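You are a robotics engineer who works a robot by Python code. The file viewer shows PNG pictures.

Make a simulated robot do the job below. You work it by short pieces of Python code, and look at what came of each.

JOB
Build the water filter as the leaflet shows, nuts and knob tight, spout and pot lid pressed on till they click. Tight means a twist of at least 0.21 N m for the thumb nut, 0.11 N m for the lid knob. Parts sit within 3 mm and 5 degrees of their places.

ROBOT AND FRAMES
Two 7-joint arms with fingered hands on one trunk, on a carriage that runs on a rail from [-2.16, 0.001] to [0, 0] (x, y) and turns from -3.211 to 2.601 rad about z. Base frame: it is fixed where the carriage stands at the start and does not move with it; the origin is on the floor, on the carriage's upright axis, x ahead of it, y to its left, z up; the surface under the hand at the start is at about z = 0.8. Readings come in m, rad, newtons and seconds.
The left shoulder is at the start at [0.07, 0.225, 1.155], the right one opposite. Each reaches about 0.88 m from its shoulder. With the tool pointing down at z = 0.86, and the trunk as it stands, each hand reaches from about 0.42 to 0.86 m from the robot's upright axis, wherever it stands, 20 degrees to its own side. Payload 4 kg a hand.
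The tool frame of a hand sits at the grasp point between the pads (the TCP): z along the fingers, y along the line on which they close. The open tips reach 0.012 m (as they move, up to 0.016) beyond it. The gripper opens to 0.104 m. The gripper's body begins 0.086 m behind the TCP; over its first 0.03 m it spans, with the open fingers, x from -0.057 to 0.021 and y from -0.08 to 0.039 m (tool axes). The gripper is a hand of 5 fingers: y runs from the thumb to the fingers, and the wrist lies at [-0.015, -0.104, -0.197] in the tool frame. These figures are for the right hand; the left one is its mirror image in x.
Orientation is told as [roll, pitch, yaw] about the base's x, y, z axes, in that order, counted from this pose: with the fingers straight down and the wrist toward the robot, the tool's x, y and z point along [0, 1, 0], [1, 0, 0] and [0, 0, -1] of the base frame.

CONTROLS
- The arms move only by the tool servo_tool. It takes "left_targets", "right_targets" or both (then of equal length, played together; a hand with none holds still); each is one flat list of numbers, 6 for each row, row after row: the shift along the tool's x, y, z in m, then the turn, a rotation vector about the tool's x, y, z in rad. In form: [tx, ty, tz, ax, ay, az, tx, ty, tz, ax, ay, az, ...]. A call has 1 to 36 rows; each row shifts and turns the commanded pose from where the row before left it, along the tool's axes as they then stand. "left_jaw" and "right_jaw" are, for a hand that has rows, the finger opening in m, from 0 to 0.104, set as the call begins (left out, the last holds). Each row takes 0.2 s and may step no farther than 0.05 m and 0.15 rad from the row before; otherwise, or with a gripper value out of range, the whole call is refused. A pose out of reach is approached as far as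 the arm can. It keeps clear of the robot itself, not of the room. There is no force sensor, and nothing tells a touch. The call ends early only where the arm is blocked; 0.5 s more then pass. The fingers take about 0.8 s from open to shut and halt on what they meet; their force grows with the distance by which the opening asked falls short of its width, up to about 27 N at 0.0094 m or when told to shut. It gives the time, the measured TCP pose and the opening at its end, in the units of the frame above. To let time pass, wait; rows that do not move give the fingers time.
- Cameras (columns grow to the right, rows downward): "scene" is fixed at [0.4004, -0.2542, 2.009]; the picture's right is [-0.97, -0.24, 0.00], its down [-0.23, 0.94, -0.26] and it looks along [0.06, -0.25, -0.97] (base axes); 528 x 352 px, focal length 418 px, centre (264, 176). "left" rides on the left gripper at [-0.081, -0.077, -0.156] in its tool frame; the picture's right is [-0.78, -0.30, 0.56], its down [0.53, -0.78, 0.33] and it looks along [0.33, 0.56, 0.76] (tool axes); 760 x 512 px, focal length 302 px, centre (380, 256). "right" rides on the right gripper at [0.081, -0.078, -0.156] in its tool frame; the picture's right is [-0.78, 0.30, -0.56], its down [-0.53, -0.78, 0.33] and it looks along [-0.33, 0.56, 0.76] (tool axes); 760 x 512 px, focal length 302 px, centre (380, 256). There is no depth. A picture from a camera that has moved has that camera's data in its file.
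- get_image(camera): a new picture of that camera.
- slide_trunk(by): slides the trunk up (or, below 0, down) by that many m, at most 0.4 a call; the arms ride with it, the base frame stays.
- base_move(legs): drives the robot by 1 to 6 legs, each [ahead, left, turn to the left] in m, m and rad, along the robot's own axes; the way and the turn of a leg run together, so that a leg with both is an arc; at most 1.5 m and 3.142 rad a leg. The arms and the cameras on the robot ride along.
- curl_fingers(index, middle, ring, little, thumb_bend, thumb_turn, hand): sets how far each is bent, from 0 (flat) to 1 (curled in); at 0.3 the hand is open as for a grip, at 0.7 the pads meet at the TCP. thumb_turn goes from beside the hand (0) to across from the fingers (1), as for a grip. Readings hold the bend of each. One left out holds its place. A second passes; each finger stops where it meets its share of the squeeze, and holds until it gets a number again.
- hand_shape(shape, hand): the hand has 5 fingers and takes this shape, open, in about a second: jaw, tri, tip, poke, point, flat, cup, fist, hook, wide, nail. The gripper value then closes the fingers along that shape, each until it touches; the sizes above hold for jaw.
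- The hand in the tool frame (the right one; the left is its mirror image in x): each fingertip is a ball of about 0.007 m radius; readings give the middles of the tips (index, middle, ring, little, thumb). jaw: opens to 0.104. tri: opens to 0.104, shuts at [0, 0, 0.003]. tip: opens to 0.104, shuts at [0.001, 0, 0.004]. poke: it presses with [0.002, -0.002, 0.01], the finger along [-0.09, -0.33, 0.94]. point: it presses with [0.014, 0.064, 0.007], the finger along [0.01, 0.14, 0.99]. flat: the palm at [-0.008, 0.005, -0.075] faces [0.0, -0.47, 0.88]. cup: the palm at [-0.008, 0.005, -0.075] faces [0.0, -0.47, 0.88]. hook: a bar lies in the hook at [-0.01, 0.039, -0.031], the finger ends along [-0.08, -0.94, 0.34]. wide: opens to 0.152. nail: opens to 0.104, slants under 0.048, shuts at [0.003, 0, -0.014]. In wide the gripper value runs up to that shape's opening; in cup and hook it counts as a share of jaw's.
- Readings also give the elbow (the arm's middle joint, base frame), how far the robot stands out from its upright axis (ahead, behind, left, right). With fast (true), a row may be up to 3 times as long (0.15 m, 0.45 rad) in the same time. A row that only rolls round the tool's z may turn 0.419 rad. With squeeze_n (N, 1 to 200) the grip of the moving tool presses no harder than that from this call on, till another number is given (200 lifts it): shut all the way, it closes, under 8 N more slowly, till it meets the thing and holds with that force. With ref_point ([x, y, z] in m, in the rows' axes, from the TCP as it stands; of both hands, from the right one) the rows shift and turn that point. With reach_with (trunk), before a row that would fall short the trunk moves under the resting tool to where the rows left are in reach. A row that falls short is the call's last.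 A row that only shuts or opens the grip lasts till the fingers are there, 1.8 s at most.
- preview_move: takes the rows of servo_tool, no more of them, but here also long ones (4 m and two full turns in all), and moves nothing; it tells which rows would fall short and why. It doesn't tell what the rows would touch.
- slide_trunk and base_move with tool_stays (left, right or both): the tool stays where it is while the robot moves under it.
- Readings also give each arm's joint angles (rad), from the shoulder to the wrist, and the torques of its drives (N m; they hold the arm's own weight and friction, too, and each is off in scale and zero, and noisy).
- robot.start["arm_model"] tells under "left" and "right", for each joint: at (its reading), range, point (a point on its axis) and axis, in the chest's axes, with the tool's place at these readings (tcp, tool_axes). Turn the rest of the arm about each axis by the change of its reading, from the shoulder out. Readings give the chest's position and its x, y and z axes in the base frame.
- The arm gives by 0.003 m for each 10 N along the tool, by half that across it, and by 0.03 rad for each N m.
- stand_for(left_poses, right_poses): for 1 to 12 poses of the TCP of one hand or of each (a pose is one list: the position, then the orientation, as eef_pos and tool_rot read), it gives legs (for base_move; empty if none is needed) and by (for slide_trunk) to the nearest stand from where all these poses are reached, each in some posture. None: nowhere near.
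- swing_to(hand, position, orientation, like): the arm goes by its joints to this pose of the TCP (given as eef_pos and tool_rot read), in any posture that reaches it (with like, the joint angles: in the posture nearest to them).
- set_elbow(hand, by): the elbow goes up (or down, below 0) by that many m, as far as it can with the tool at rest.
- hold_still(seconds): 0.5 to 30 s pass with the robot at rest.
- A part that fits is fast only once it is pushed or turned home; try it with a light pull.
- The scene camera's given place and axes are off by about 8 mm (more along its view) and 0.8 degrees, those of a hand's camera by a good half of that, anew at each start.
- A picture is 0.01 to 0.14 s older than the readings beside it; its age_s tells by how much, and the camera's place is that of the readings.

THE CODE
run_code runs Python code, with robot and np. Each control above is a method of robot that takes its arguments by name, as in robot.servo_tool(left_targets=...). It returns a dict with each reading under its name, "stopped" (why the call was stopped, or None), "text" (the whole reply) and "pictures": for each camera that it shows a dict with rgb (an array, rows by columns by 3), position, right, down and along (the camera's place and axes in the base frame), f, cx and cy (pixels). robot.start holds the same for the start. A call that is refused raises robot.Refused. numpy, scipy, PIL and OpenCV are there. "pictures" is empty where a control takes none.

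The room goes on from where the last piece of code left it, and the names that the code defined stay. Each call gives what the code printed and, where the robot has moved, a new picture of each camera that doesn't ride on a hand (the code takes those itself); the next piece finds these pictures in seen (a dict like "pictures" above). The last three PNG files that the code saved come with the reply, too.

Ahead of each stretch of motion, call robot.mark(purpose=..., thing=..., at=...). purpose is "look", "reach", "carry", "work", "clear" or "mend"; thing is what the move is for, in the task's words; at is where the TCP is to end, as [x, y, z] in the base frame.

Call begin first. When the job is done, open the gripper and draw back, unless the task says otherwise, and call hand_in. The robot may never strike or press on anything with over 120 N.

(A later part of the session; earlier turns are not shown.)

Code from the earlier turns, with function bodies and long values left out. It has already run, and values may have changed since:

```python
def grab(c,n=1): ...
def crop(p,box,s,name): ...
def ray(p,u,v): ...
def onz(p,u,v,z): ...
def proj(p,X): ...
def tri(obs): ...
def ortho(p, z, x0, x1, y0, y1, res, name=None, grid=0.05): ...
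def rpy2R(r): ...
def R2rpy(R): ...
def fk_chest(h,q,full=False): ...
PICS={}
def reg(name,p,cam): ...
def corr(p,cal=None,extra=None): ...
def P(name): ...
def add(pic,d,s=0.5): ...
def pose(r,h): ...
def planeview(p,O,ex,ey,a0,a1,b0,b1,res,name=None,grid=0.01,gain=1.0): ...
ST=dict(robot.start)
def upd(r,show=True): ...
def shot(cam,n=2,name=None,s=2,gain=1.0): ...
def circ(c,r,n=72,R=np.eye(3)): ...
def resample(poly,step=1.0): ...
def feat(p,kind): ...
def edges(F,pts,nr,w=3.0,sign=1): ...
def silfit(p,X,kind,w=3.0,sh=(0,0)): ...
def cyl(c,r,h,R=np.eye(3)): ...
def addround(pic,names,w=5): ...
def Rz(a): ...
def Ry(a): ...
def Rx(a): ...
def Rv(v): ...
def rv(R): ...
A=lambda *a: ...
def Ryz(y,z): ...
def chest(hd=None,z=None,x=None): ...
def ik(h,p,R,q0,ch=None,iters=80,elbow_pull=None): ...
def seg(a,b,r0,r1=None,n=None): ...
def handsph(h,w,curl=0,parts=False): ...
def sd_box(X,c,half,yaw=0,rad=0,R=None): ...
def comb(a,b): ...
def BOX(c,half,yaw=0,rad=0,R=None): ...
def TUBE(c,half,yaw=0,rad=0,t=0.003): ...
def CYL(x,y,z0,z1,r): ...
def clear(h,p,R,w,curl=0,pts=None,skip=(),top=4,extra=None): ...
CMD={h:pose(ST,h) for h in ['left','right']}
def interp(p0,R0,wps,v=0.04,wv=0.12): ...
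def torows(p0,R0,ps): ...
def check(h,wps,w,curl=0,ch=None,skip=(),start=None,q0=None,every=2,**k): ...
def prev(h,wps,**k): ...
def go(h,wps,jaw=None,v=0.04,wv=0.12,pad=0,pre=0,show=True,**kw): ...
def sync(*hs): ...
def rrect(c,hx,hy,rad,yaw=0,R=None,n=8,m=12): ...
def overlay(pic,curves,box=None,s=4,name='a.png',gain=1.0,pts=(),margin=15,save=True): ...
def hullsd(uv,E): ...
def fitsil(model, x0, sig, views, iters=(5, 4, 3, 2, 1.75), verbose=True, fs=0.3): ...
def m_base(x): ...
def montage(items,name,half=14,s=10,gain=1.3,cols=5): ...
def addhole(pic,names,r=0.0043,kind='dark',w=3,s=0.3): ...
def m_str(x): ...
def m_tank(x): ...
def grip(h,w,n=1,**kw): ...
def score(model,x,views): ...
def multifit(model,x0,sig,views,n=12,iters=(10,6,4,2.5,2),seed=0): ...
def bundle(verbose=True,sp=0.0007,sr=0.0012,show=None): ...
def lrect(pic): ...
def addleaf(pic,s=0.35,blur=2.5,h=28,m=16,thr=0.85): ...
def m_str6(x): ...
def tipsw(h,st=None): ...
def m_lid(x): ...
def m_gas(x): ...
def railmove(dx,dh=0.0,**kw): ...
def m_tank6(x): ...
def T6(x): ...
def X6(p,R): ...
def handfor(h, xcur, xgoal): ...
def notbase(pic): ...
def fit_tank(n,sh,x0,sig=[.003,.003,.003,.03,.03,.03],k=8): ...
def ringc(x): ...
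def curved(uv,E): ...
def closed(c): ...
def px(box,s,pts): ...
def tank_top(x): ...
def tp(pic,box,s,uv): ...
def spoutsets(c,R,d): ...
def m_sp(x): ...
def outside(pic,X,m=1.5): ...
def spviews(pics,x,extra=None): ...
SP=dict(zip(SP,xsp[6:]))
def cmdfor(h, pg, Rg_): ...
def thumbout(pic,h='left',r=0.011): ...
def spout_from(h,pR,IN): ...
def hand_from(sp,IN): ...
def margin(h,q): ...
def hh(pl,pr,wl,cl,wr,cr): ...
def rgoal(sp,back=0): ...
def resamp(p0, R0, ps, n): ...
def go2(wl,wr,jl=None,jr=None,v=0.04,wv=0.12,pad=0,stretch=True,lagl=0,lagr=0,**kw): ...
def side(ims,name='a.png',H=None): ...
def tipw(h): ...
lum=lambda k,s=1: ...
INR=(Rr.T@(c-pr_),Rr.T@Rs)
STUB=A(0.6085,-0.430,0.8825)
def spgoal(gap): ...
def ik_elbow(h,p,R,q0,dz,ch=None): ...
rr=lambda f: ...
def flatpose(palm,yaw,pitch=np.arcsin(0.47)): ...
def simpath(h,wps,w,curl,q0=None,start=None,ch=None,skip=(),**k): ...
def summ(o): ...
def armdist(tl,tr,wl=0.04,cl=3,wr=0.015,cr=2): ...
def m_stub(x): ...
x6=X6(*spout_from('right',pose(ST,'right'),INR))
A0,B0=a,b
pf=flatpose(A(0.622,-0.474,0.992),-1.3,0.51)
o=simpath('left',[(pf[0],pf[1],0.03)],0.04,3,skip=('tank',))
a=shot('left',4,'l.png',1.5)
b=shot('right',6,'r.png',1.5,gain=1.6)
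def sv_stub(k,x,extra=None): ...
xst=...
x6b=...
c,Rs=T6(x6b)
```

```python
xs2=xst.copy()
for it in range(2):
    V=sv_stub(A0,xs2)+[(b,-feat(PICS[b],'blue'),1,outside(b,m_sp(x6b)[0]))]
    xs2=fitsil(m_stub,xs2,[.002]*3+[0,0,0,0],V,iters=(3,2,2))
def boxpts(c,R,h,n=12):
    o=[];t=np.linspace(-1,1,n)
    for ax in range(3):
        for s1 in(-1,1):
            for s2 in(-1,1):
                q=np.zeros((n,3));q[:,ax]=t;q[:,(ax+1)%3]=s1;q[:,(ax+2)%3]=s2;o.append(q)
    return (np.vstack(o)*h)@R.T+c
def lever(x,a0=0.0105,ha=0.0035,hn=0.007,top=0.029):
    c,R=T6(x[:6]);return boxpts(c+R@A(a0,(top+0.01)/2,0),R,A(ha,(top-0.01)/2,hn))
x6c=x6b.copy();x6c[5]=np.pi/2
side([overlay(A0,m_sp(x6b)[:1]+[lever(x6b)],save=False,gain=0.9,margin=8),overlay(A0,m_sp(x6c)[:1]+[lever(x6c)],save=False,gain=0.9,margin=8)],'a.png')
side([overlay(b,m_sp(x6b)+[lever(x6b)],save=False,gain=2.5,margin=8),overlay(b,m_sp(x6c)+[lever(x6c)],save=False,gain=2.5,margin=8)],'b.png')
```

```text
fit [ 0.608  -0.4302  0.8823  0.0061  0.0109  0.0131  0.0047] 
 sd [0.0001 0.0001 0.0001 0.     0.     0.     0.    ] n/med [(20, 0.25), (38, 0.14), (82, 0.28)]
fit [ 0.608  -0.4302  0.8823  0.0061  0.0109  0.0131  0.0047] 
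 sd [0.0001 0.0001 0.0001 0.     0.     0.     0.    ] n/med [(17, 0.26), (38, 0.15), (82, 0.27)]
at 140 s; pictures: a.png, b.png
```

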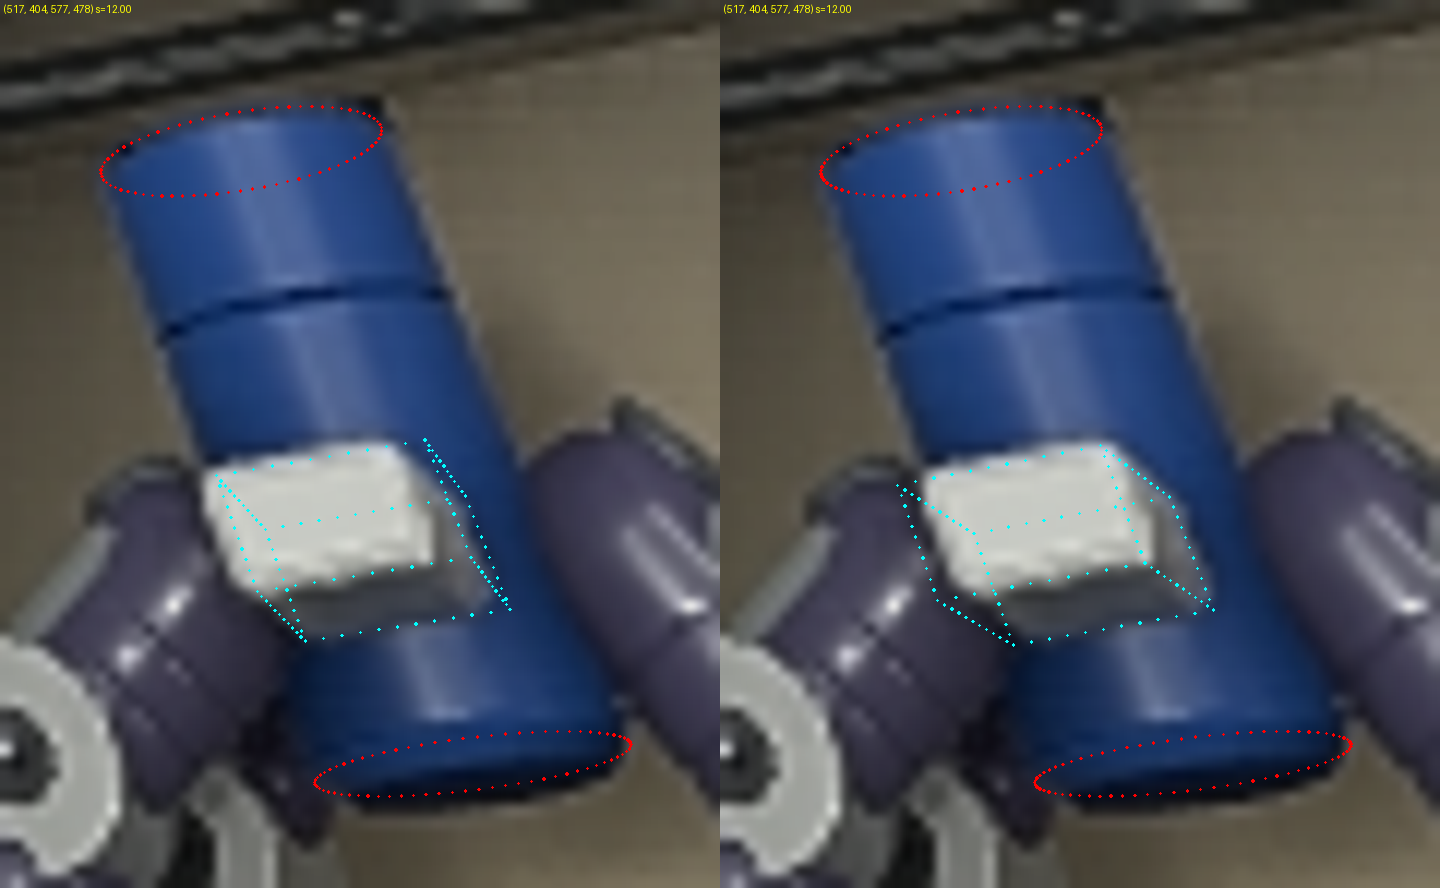

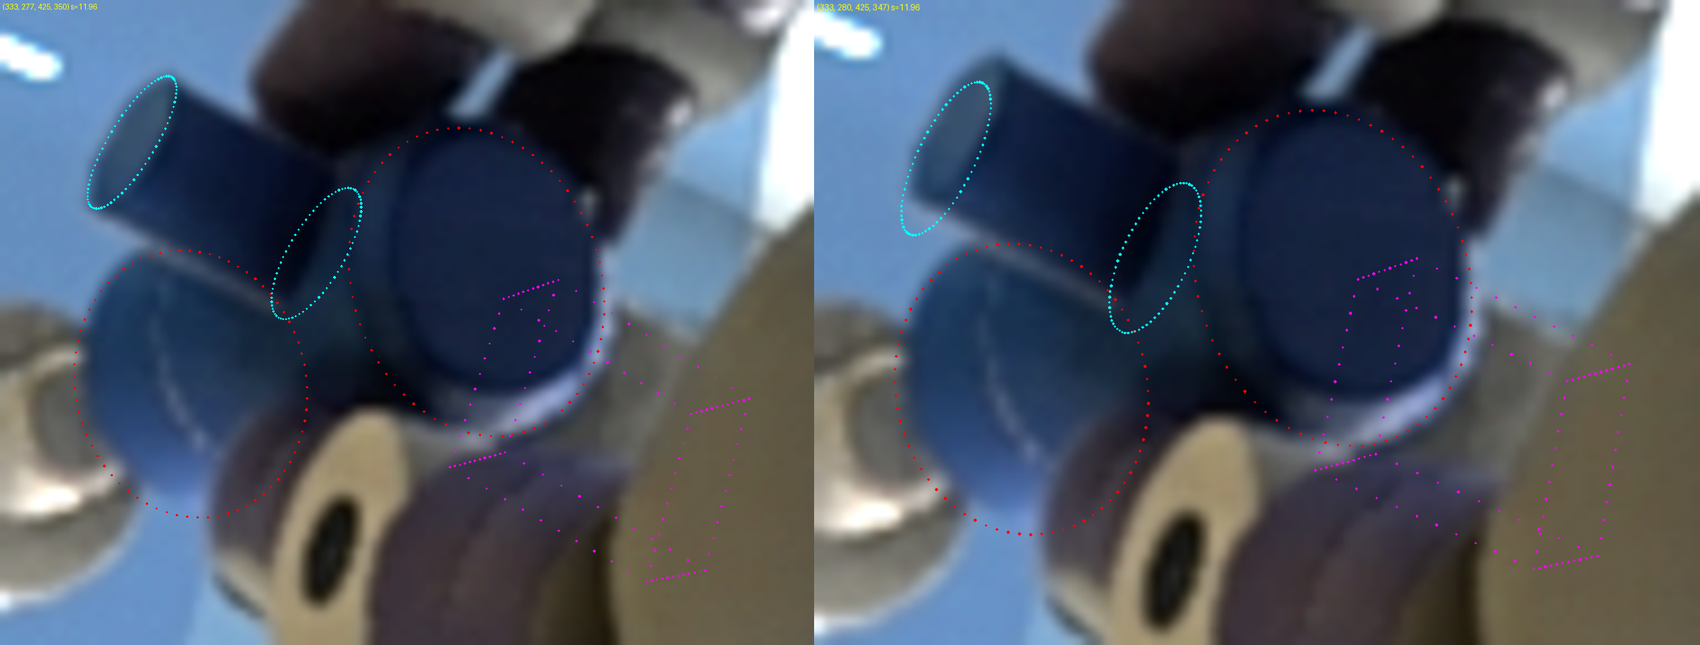

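```python
def jac(h):
    o,Rc=chest();P_,R_,pts,axs=fk_chest(h,np.array(ST[h+'_joint angles']),True)
    return np.vstack([Rc@np.cross(axs,P_-pts).T,Rc@axs.T])
def force(h,tq0):
    J=jac(h);d=np.array(ST[h+'_joint torques'])-np.array(tq0)
    return -np.linalg.lstsq(J[:3].T,d,rcond=None)[0]
robot.mark(purpose='work',thing='lower tank (steady it)',at=[float(v) for v in pf[0]-A(0,0,0.03)])
tq0=ST['left_joint torques'];e0=pose(ST,'left')[0]-CMD['left'][0]
for dz in [0.02,0.006,0.004,0.003,0.003]:
    go('left',[(CMD['left'][0]-A(0,0,dz),CMD['left'][1],0.008)],show=False)
    e=pose(ST,'left')[0]-CMD['left'][0];F=force('left',tq0)
    print(dz,'err',(e*1000).round(1),'rot',rv(pose(ST,'left')[1]@CMD['left'][1].T).round(3),'F',F.round(1),ST['left_joint torques'],ST['left_bend'])
    if e[2]>0.0035 or F[2]>16:break
a=shot('left',3,'l.png',1.5)
```

```text
0.02 err [1.4 0.  0.8] rot [-0.008 -0.006 -0.004] F [-0.3  2.6  0.4] [20.25, -2.45, 4.35, 2.01, 0.22, 0.97, 0.03] [0.0, 0.0, 0.0, 0.0, 0.32, 0.0]
0.006 err [0.8 0.8 2.8] rot [-0.007 -0.007 -0.006] F [-0.8  3.8  3.4] [18.32, -2.46, 3.6, 1.49, 0.13, 0.55, -0.05] [0.0, 0.0, 0.0, 0.0, 0.32, 0.0]
0.004 err [-0.4 -0.5  4.2] rot [-0.003 -0.006 -0.003] F [-0.4  3.7  6.8] [16.13, -2.32, 1.56, 1.29, -0.17, 0.18, -0.17] [0.0, 0.0, 0.0, 0.0, 0.32, 0.0]
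pic L82
at 142 s; pictures: scene, l.png
```

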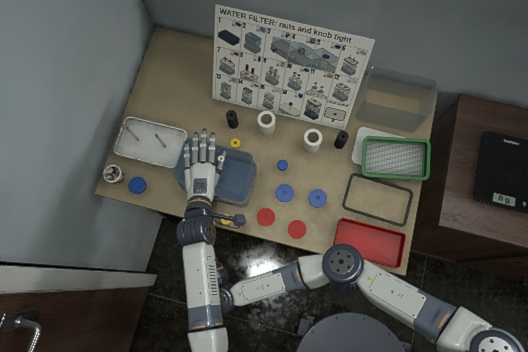

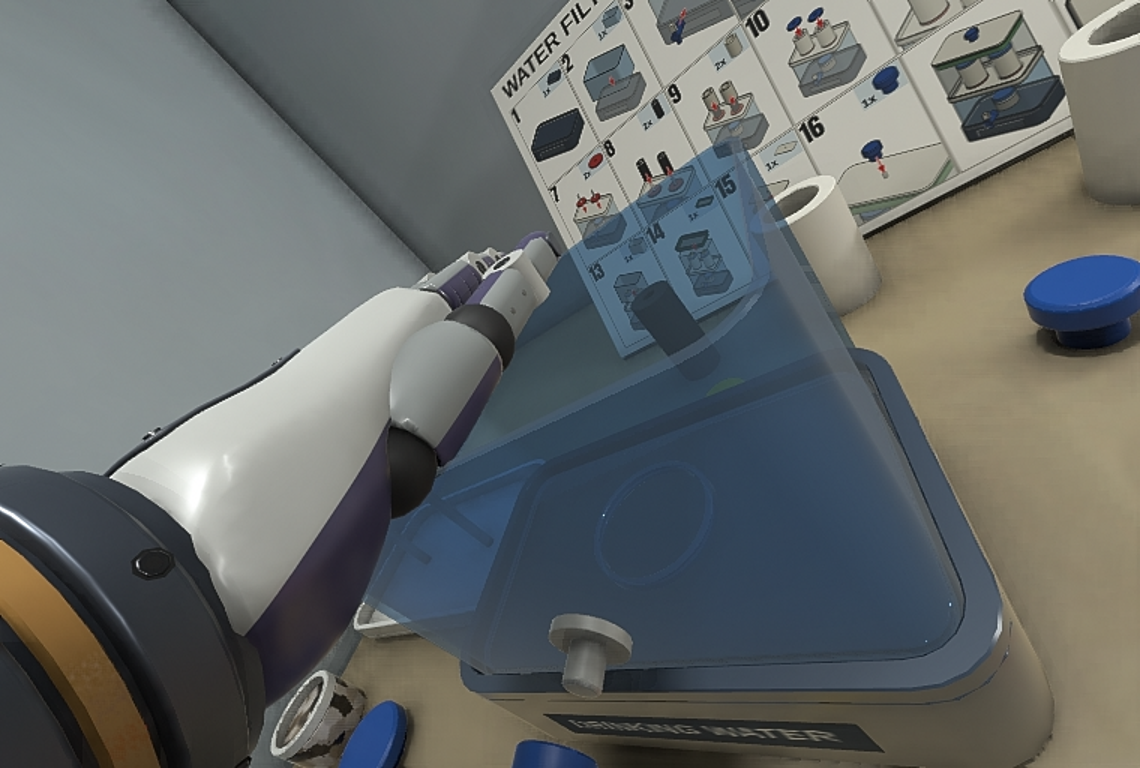

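```python
def movecmd(h,cur,goal):
    # command that carries the held thing from its measured pose to the goal
    M=goal[1]@cur[1].T;pc,Rc=CMD[h];p,R=pose(ST,h)
    return pc+(goal[0]+M@(p-cur[0])-p),M@Rc
xc=x6b.copy();xc[5]=np.pi/2+0.05;cur=T6(xc);STUB=xs2[:3].copy()
gl=spgoal(0.004);gc=movecmd('right',cur,gl)
robot.mark(purpose='work',thing='spout',at=[float(v) for v in gc[0]-A(0,0.015,0)])
go2([(CMD['left'][0]-A(0,0,0.005),CMD['left'][1],0.003)],[(gc[0],gc[1],0.005)])
print(force('left',tq0))
a=shot('left',4);b=shot('right',6)
x6=X6(*gl)
side([overlay(a,m_sp(x6)+m_stub(xs2),save=False,gain=1.5,box=(340,395,450,512),s=8),overlay(b,m_sp(x6)+m_stub(xs2),save=False,gain=2.5,margin=12)],'a.png')
```

```text
left t 143.7 pos [ 0.6226 -0.5079  0.8991] err mm [-0.3 -0.7 10. ] rot err [ 0.004  0.    -0.006] w 0.0 
  q [1.309, -0.024, -1.323, 0.595, 1.611, -0.375, -0.431] el [0.4426, -0.043, 1.0515]
right t 143.7 pos [ 0.6082 -0.3925  0.8816] err mm [ 1.7 -1.6  0.6] rot err [-0.003 -0.004 -0.002] w 0.0124 
  q [1.101, -0.131, -1.599, 0.873, -0.449, -1.452, 0.305] el [0.2281, -0.3254, 0.9815]
[-1.1446  5.2849 11.756 ]
pic L83
pic R84
at 144 s; pictures: scene, a.png
```

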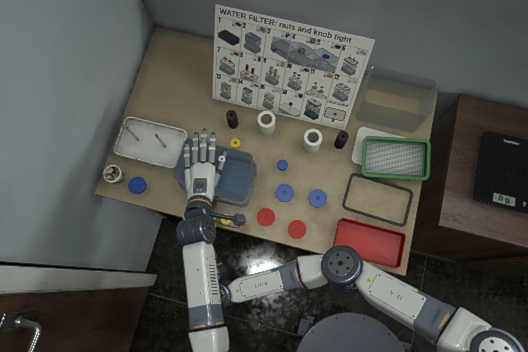

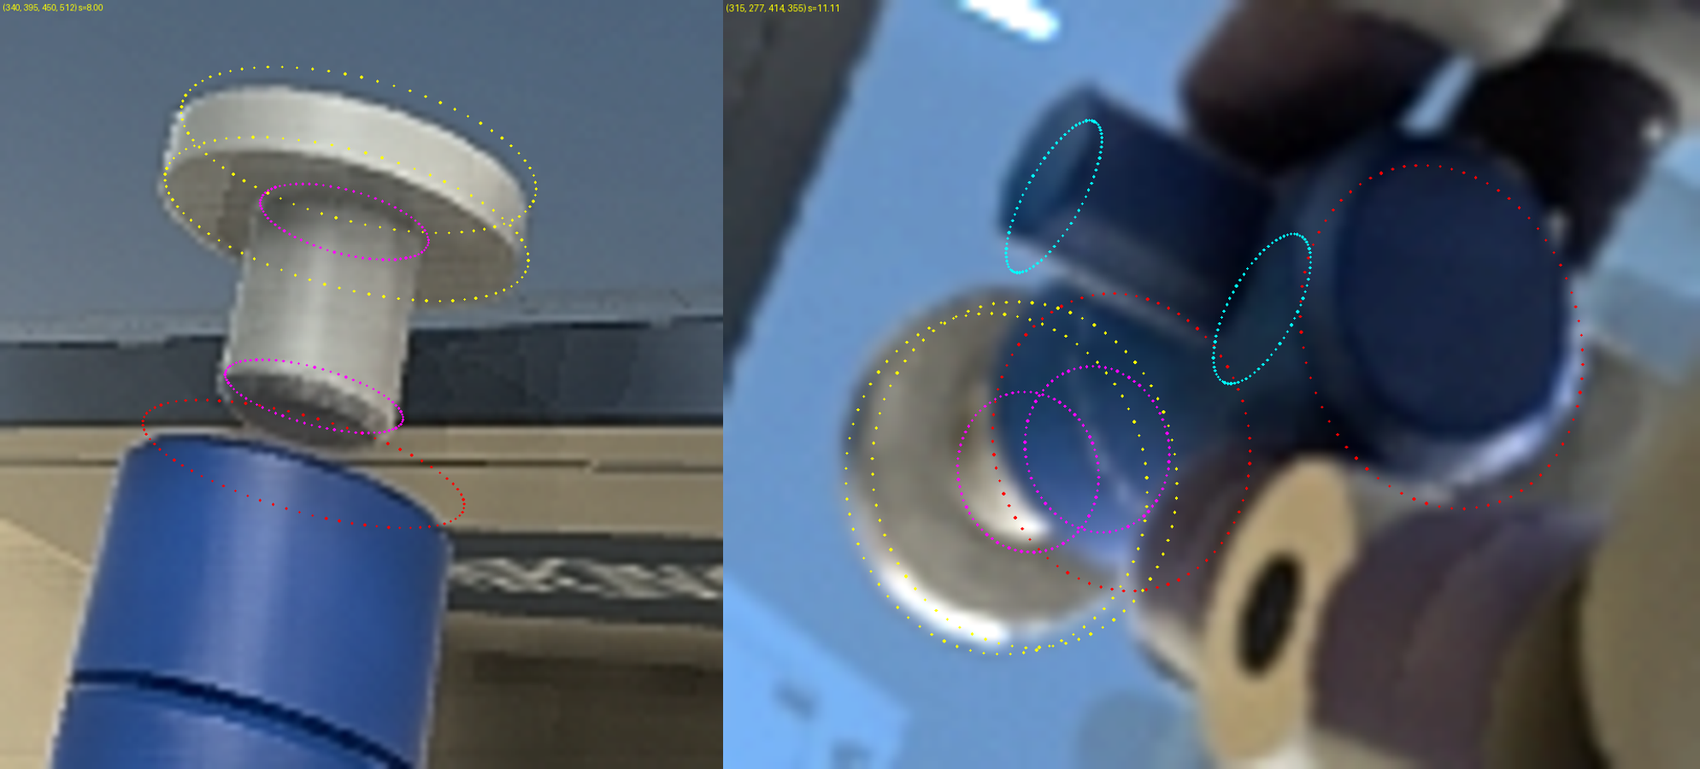

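```python
def fit_both(a,b,xs_,x6_):
    for it in range(2):
        Ms=m_stub(xs_);M=m_sp(x6_)
        V=[(a,'white',0,lambda pts,nr:outside(a,Ms[1])(pts,nr)&(np.abs(nr[:,0])>0.8)&outside(a,M[0])(pts,nr)),(a,'white',1,lambda pts,nr:outside(a,Ms[0])(pts,nr)&outside(a,M[0])(pts,nr)),(b,-feat(PICS[b],'blue'),1,outside(b,M[0]))]
        xs_=fitsil(m_stub,xs_,[.002]*3+[0,0,0,0],V,iters=(4,3,2),verbose=it==1)
        V=[(a,'blue',0,lambda pts,nr:pts[:,1]<505),(b,-lum(b),1,outside(b,M[0])),(b,'blue',0,lambda pts,nr:(nr[:,0]<-0.3)&outside(b,M[1])(pts,nr)&~outside(b,Ms[1],-1.5)(pts,nr))]
        x6_=fitsil(m_sp,x6_,[.002]*3+[.04]*3,V,iters=(4,3,2),verbose=it==1)
    return xs_,x6_
xs3,x6d=fit_both(a,b,xs2,x6+A(0.001,0.001,-0.0005,0,0,0))
side([overlay(a,m_sp(x6d)+m_stub(xs3),save=False,gain=1.5,box=(340,395,450,512),s=8),overlay(b,m_sp(x6d)+m_stub(xs3),save=False,gain=2.5,margin=12)],'a.png')
c,Rs=T6(x6d);print('socket-stub',(c+Rs[:,0]*SP['Lb']-xs3[:3])*1000,Rs[:,0],Rs[:,1])
```

```text
fit [ 0.6089 -0.429   0.8819  0.0061  0.0109  0.0131  0.0047] 
 sd [0.0001 0.0001 0.0001 0.     0.     0.     0.    ] n/med [(33, 0.16), (86, 0.11), (67, 0.68)]
fit [ 0.6105 -0.3841  0.8805 -1.5864 -0.0205  1.5296] 
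 sd [0.0004 0.0001 0.0001 0.0128 0.0055 0.0153] n/med [(60, 0.18), (37, 0.21), (31, 0.07)]
socket-stub [ 1.0016  4.1488 -0.5443] [-0.0156 -0.9997  0.0205] [0.0415 0.0198 0.9989]
at 144 s; pictures: a.png
```

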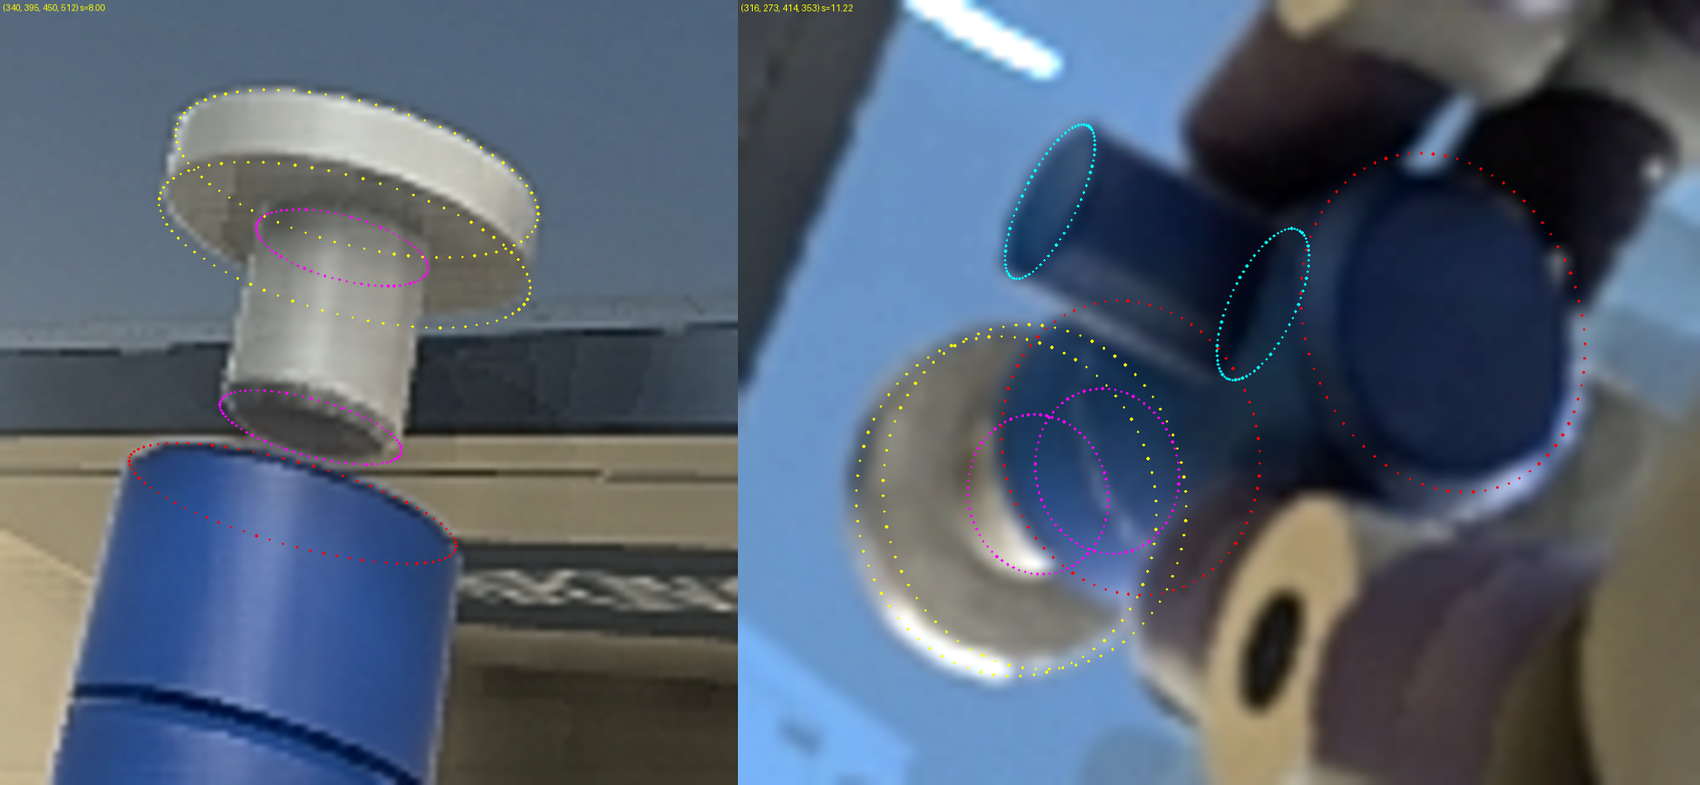

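```python
pc,Rc=CMD['right'];tqr=ST['right_joint torques']
def rep(h,tq):
    e=pose(ST,h)[0]-CMD[h][0];print('pos',pose(ST,h)[0],'err',(e*1000).round(1),'rot',rv(pose(ST,h)[1]@CMD[h][1].T).round(3),'F',force(h,tq).round(1),'w',ST[h+'_gripper_width'])
go('right',[(pc+A(-0.001,-0.002,0.0005),Rc,0.003),(pc+A(-0.001,-0.010,0.0005),Rc,0.003)],show=False);rep('right',tqr)
a=shot('left',2);b=shot('right',3)
side([overlay(a,m_stub(xs3),save=False,gain=1.5,box=(340,395,450,512),s=8),overlay(b,m_stub(xs3),save=False,gain=2.5,box=(316,273,414,353),s=10)],'a.png')
```

```text
pos [ 0.6077 -0.4025  0.8819] err [ 2.2 -1.6  0.4] rot [-0.003 -0.004 -0.002] F [ 0.7  0.1 -0.2] w 0.0123
pic L85
pic R86
at 145 s; pictures: scene, a.png
```

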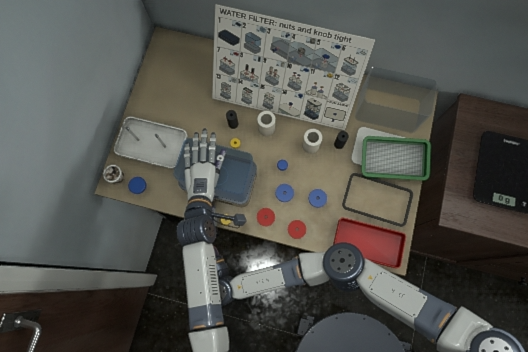

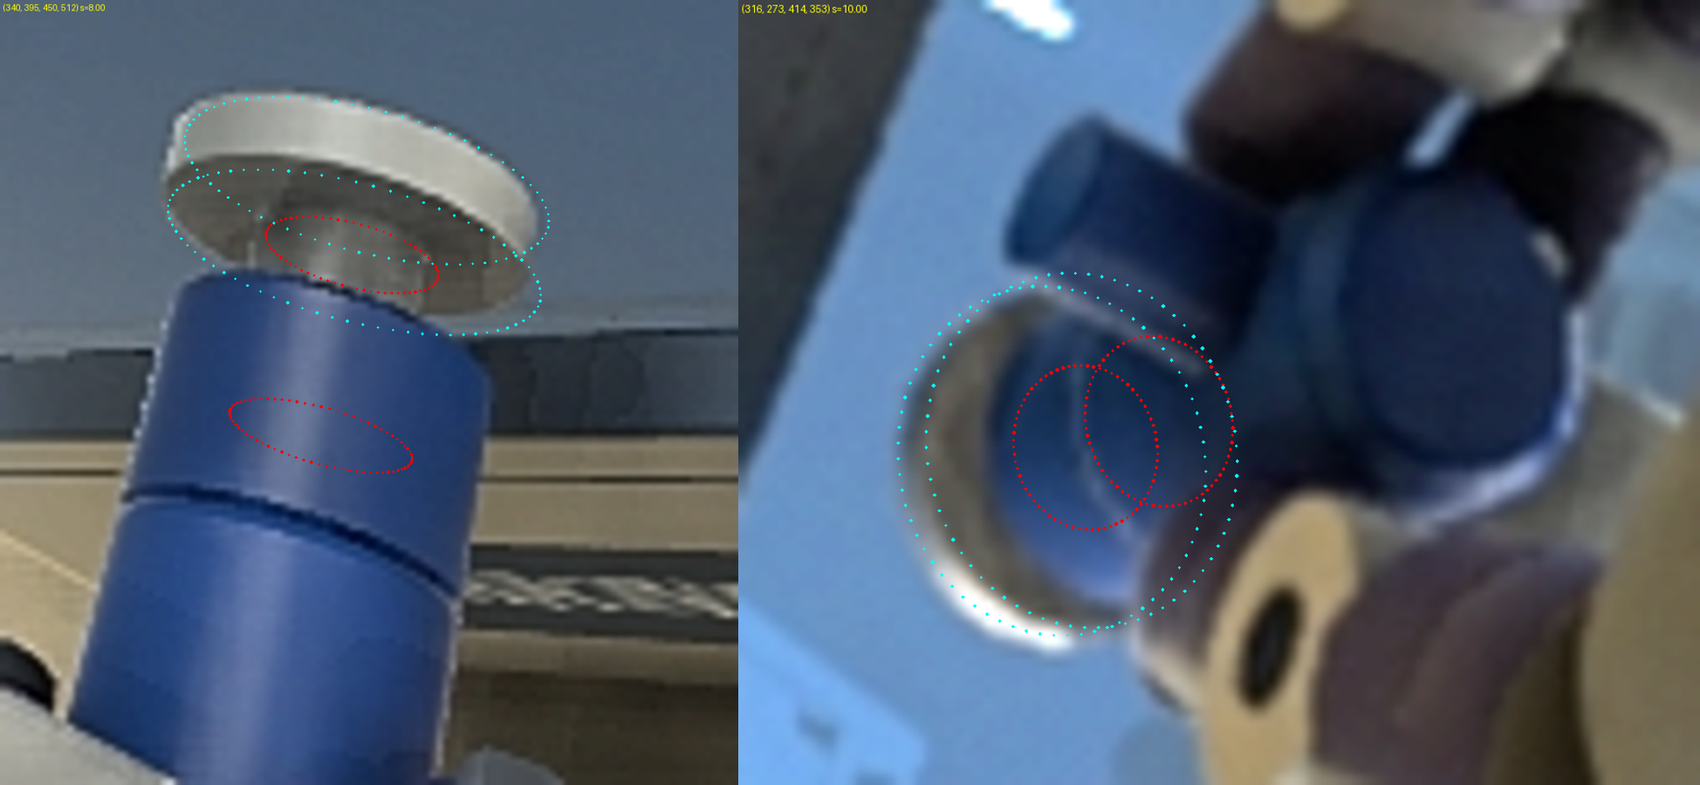

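```python
pc,Rc=CMD['right']
go('right',[(pc+A(0,-0.008,0),Rc,0.002)],jaw=0.0,squeeze_n=22,pre=2,show=False);rep('right',tqr);rep('left',tq0)
a=shot('left',2);b=shot('right',3)
side([overlay(a,m_stub(xs3),save=False,gain=1.5,box=(340,395,450,512),s=8),overlay(b,m_stub(xs3),save=False,gain=2.5,box=(316,273,414,353),s=10)],'a.png')
```

```text
pos [ 0.6078 -0.4071  0.8825] err [2.3 1.8 1. ] rot [-0.003 -0.004 -0.001] F [-0.4  3.4 -0.6] w 0.0114
pos [ 0.6226 -0.5078  0.899 ] err [-0.3 -0.6  9.9] rot [ 0.006  0.001 -0.005] F [ 0.2  2.8 10.4] w 0.0
pic L87
pic R88
at 147 s; pictures: scene, a.png
```

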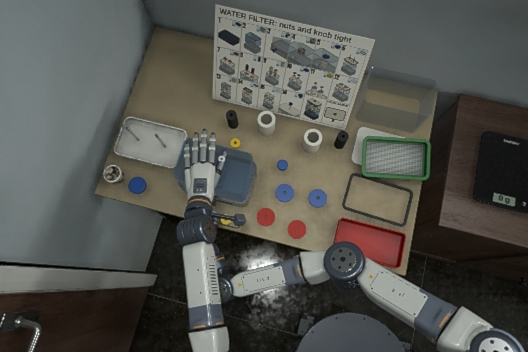

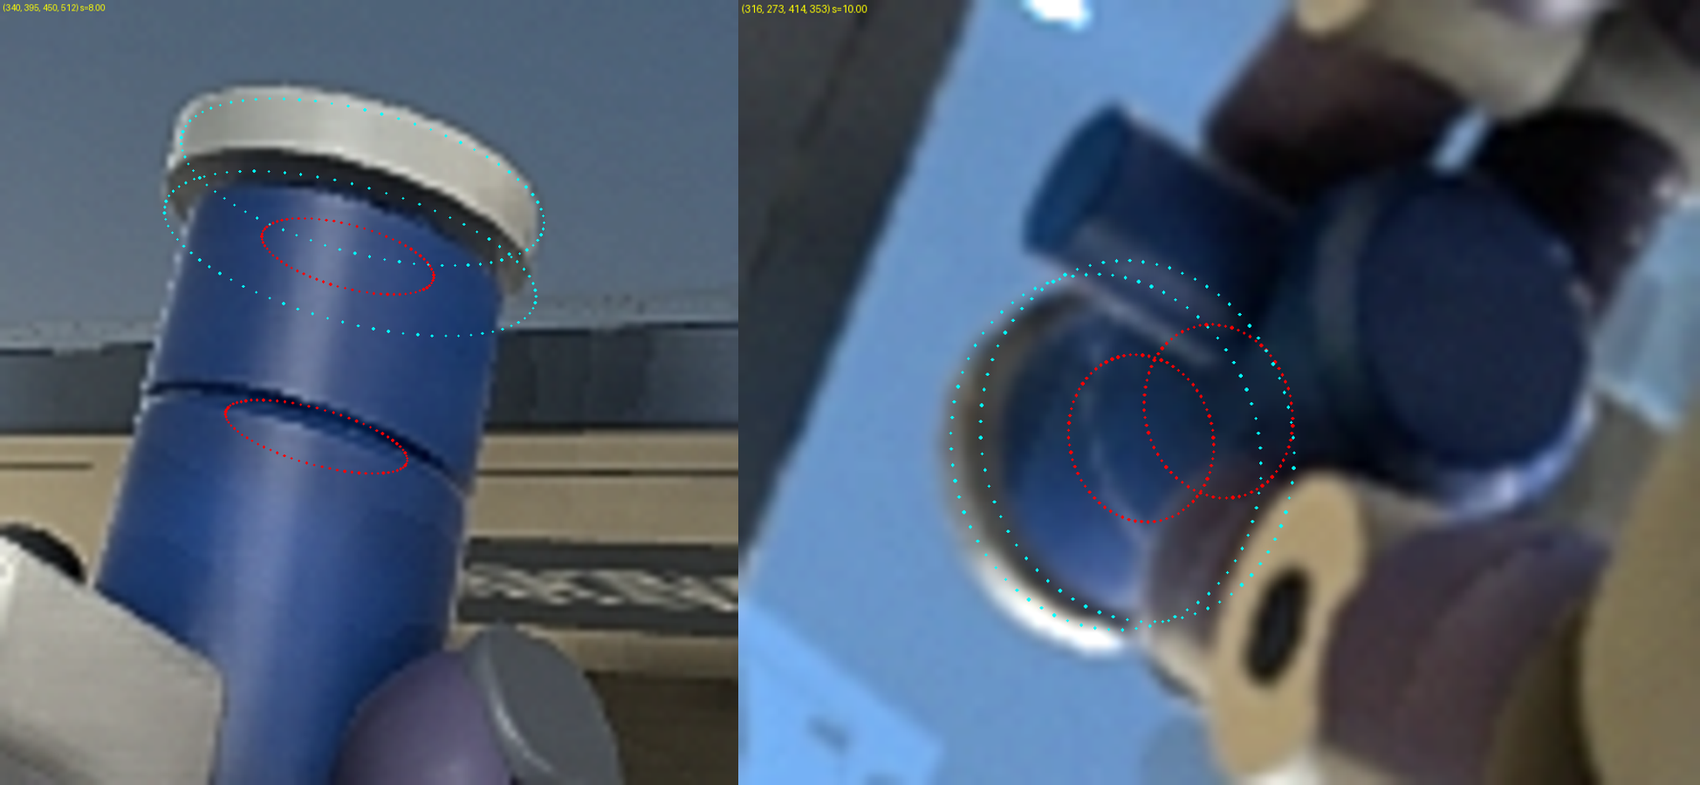

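```python
a=shot('left',4);b=shot('right',6)
def fit_on(a,b,xs_,x6_):
    for it in range(2):
        Ms=m_stub(xs_);M=m_sp(x6_)
        V=[(a,'white',1,lambda pts,nr:outside(a,M[0],2.5)(pts,nr)),(b,-feat(PICS[b],'blue'),1,lambda pts,nr:outside(b,M[0])(pts,nr)&outside(b,M[1])(pts,nr))]
        xs_=fitsil(m_stub,xs_,[.002]*3+[0,0,0,0],V,iters=(4,3,2),verbose=it==1)
        V=[(a,'blue',0,lambda pts,nr:(pts[:,1]<468)),(b,-lum(b),1,lambda pts,nr:outside(b,M[0])(pts,nr)&(nr[:,1]<0.3)),(b,'blue',0,lambda pts,nr:(nr[:,0]<-0.3)&outside(b,M[1])(pts,nr)&~outside(b,Ms[1],-1.0)(pts,nr)),(b,'blue',0,lambda pts,nr:(nr[:,0]>0.2)&(nr[:,1]>0.1))]
        x6_=fitsil(m_sp,x6_,[.002]*3+[.04]*3,V,iters=(4,3,2),verbose=it==1)
    return xs_,x6_
xs4,x6e=fit_on(a,b,xs3,np.r_[xs3[:3]+A(0,SP['Lb']-0.0105,0),-np.pi/2,0,np.pi/2])
side([overlay(a,m_sp(x6e)+m_stub(xs4)[1:]+[lever(x6e)],save=False,gain=1.3,box=(320,395,450,512),s=8),overlay(b,m_sp(x6e)+m_stub(xs4)[1:]+[lever(x6e)],save=False,gain=2.5,margin=8)],'a.png')
c,Rs=T6(x6e);print('socket-stub',(c+Rs[:,0]*SP['Lb']-xs4[:3])*1000,Rs[:,0],Rs[:,1],ST['right_fingertips'])
```

```text
pic L89
pic R90
fit [ 0.6082 -0.4291  0.8834  0.0061  0.0109  0.0131  0.0047] 
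 sd [0.0002 0.0001 0.0002 0.     0.     0.     0.    ] n/med [(74, 0.11), (33, 1.26)]
fit [ 0.611  -0.4     0.8819 -1.6295 -0.0052  1.5143] 
 sd [0.0002 0.0001 0.0002 0.0087 0.0069 0.0129] n/med [(70, 0.23), (29, 0.28), (25, 0.54), (29, 0.62)]
socket-stub [  0.4871 -11.658   -1.2889] [-0.0587 -0.9983  0.0052] [0.0567 0.0019 0.9984] [[0.0082, 0.0133, 0.0034], [-0.0098, 0.0131, 0.004], [-0.0254, -0.0043, -0.0658], [-0.0367, -0.0059, -0.0707], [0.0003, -0.0151, 0.0022]]
at 147 s; pictures: a.png
```

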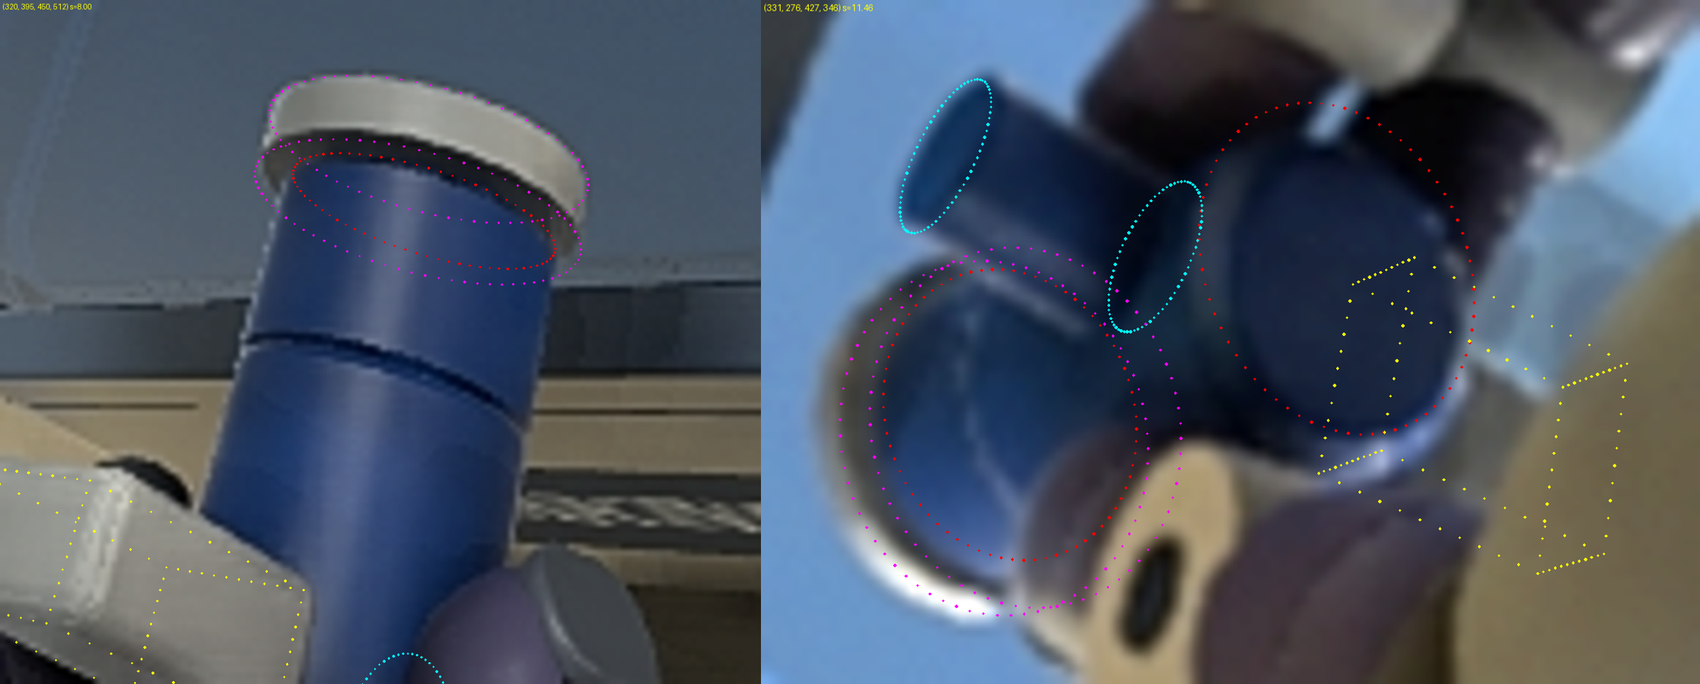

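```python
def ony(p,u,v,y):o,d=ray(p,u,v);return o+d*(y-o[1])/d[1]
for y0 in(-0.3995,-0.401):
    c=ony(P(b),389.9,305.7,y0);n=ony(P(b),349.8,291.3,y0-0.0096);print(c,n,'roll deg',np.degrees(np.arctan2(n[0]-c[0],c[2]-n[2])),np.linalg.norm((n-c)[[0,2]]))
# rectified views on the plane across the spout
i1=planeview(P(b),A(0.6085,-0.3995,0.882),A(-1,0,0),A(0,0,-1),-0.03,0.03,-0.03,0.035,0.0001,gain=2.5)
i2=planeview(P(b),A(0.6085,-0.4091,0.882),A(-1,0,0),A(0,0,-1),-0.03,0.03,-0.03,0.035,0.0001,gain=2.5)
i3=planeview(P(a),A(0.6085,-0.4135,0.882),A(-1,0,0),A(0,0,-1),-0.03,0.03,-0.04,0.025,0.0001,gain=1.2)
side([i1,i2,i3],'a.png')
```

```text
[ 0.6091 -0.3995  0.8818] [ 0.6092 -0.4091  0.8576] roll deg 0.2326533175186294 0.02420736521627184
[ 0.6099 -0.401   0.8827] [ 0.6099 -0.4106  0.8582] roll deg 0.12247700964257098 0.02449019082554131
at 147 s; pictures: a.png
```

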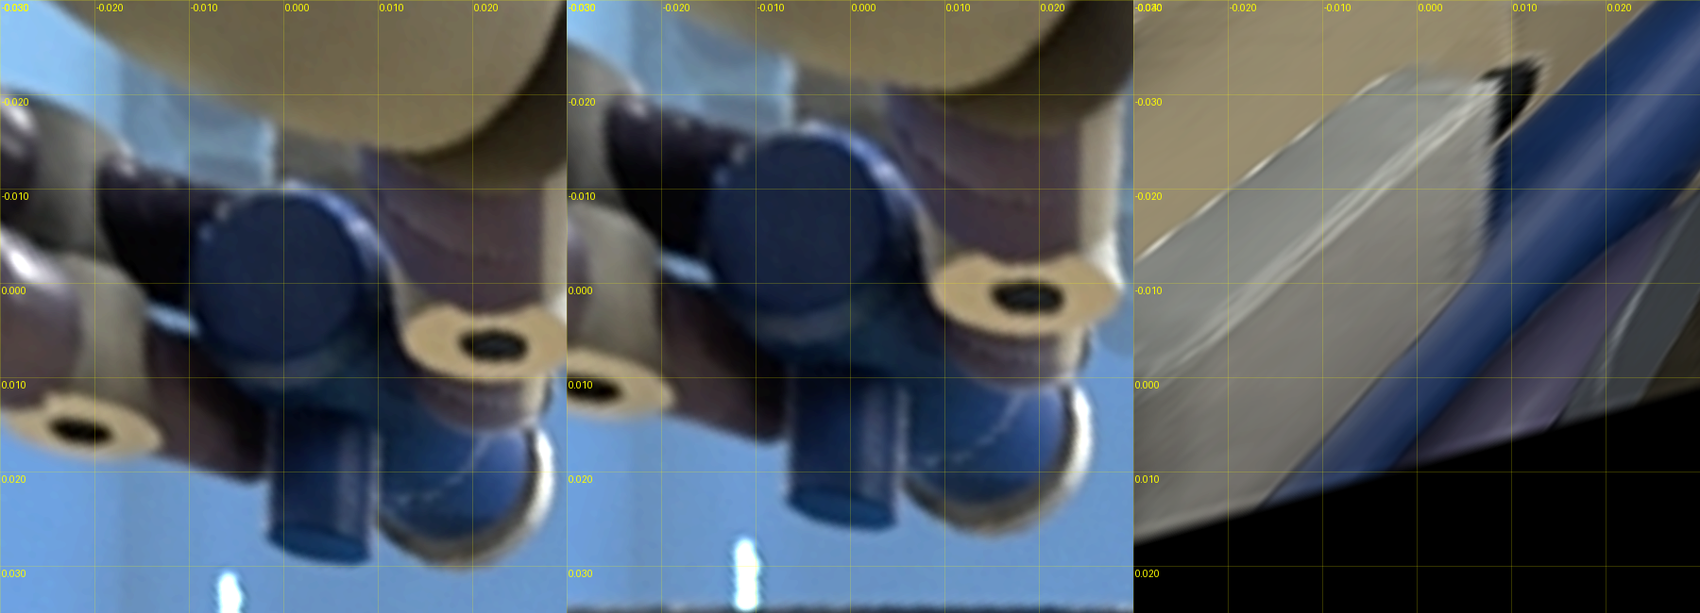

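```python
pc,Rc=CMD['right']
go2([(CMD['left'][0]-A(0,0,0.008),CMD['left'][1],0.003)],[(pc+A(0,-0.009,0),Rc,0.002)],stretch=False);rep('right',tqr);rep('left',tq0)
a=shot('left',2);b=shot('right',3)
side([overlay(a,m_stub(xs3)[1:],save=False,gain=1.5,box=(340,395,450,512),s=8),overlay(b,m_stub(xs3)[1:],save=False,gain=2.5,box=(316,263,424,353),s=10)],'a.png');print(ST['right_fingertips'])
```

```text
left t 148.2 pos [ 0.6226 -0.5072  0.8972] err mm [-0.3  0.  16.1] rot err [ 0.017  0.006 -0.005] w 0.0 
  q [1.312, -0.045, -1.311, 0.557, 1.621, -0.391, -0.457] el [0.4391, -0.0478, 1.0517]
right t 148.2 pos [ 0.6076 -0.4096  0.8817] err mm [2.1 8.3 0.2] rot err [-0.    -0.006  0.009] w 0.0116 
  q [1.103, -0.089, -1.592, 0.894, -0.45, -1.419, 0.312] el [0.2244, -0.3464, 0.983]
pos [ 0.6076 -0.4096  0.8817] err [2.1 8.3 0.2] rot [-0.    -0.006  0.009] F [ 1.6 10.8 -3.3] w 0.0116
pos [ 0.6226 -0.5072  0.8972] err [-0.3  0.  16.1] rot [ 0.017  0.006 -0.005] F [-0.7  0.4 18.2] w 0.0
pic L91
pic R92
[[0.0079, 0.012, 0.0045], [-0.0098, 0.0131, 0.004], [-0.0254, -0.0043, -0.0658], [-0.0367, -0.0059, -0.0707], [0.0003, -0.0151, 0.0022]]
at 148 s; pictures: scene, a.png
```

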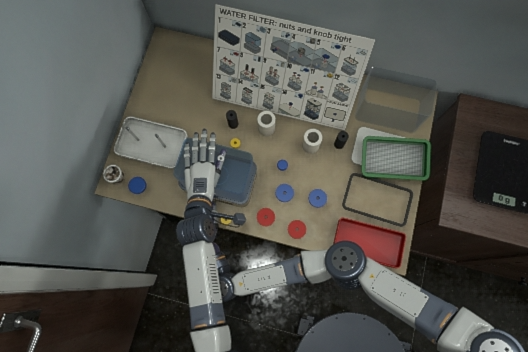

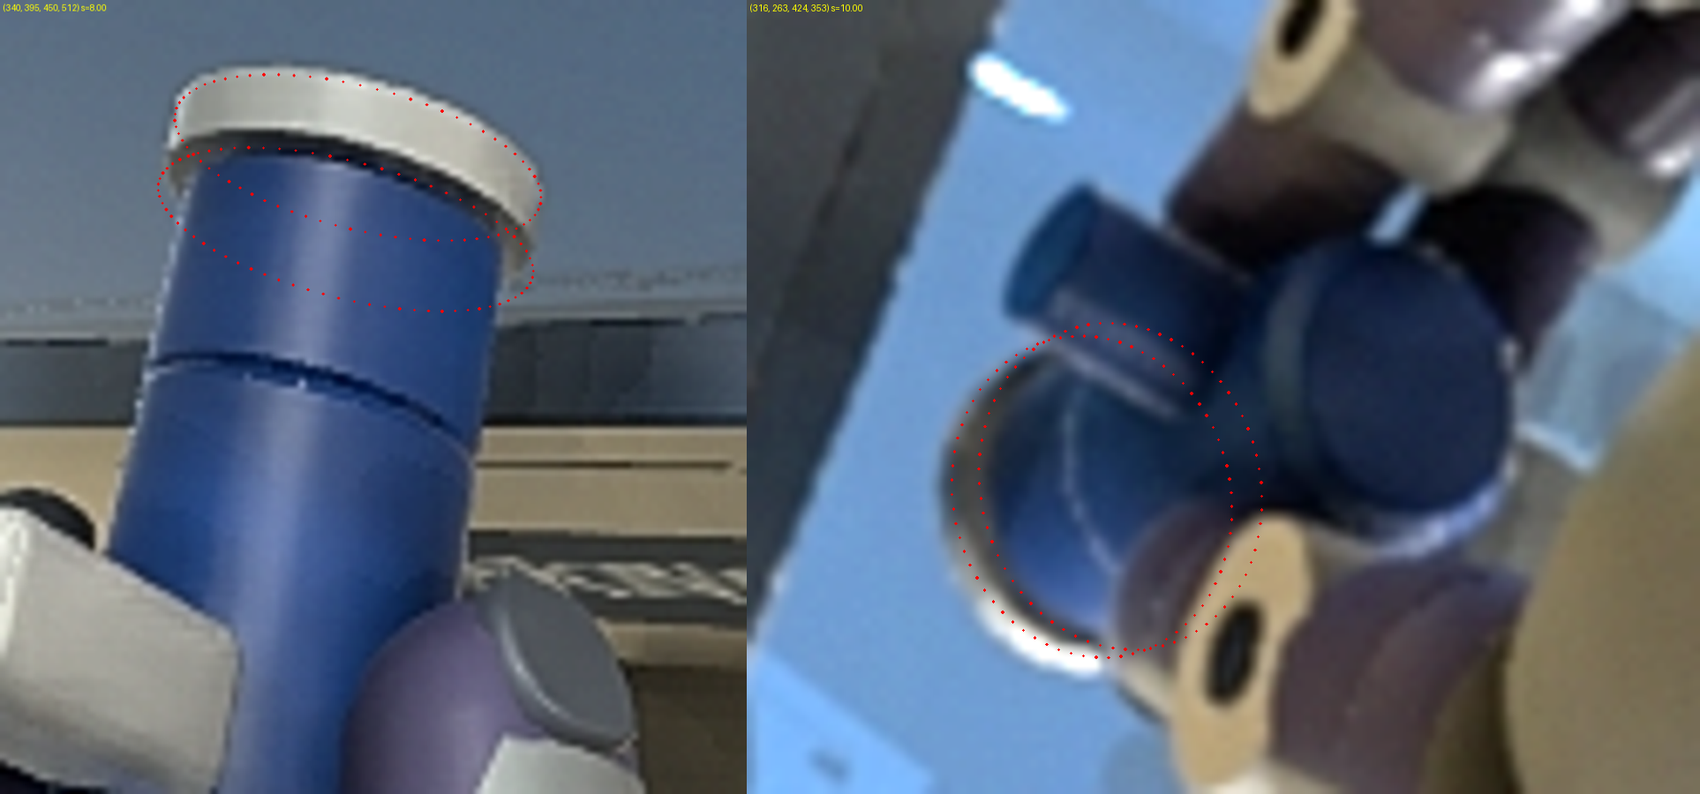

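```python
pc,Rc=CMD['right']
go('right',[(pc+A(0,0.010,0),Rc,0.004),(pc+A(0,0.0165,0),Rc,0.0025)],show=False);rep('right',tqr);rep('left',tq0)
a=shot('left',2);b=shot('right',3)
side([overlay(a,m_stub(xs3)[1:],save=False,gain=1.5,box=(340,395,450,512),s=8),overlay(b,m_stub(xs3)[1:],save=False,gain=2.5,box=(316,263,424,353),s=10)],'a.png');print(ST['right_fingertips'])
```

```text
pos [ 0.6067 -0.407   0.8815] err [ 1.2 -5.6  0. ] rot [-0.    -0.005 -0.004] F [ 6.2 -7.4 -2.5] w 0.0101
pos [ 0.623  -0.5094  0.8974] err [ 0.1 -2.2 16.3] rot [ 0.012  0.004 -0.003] F [-3.4  7.8 21.2] w 0.0
pic L93
pic R94
[[0.0105, 0.013, 0.0037], [-0.0099, 0.0137, 0.0041], [-0.0254, -0.0043, -0.0658], [-0.0367, -0.0059, -0.0707], [0.0001, -0.0145, 0.0034]]
at 150 s; pictures: scene, a.png
```

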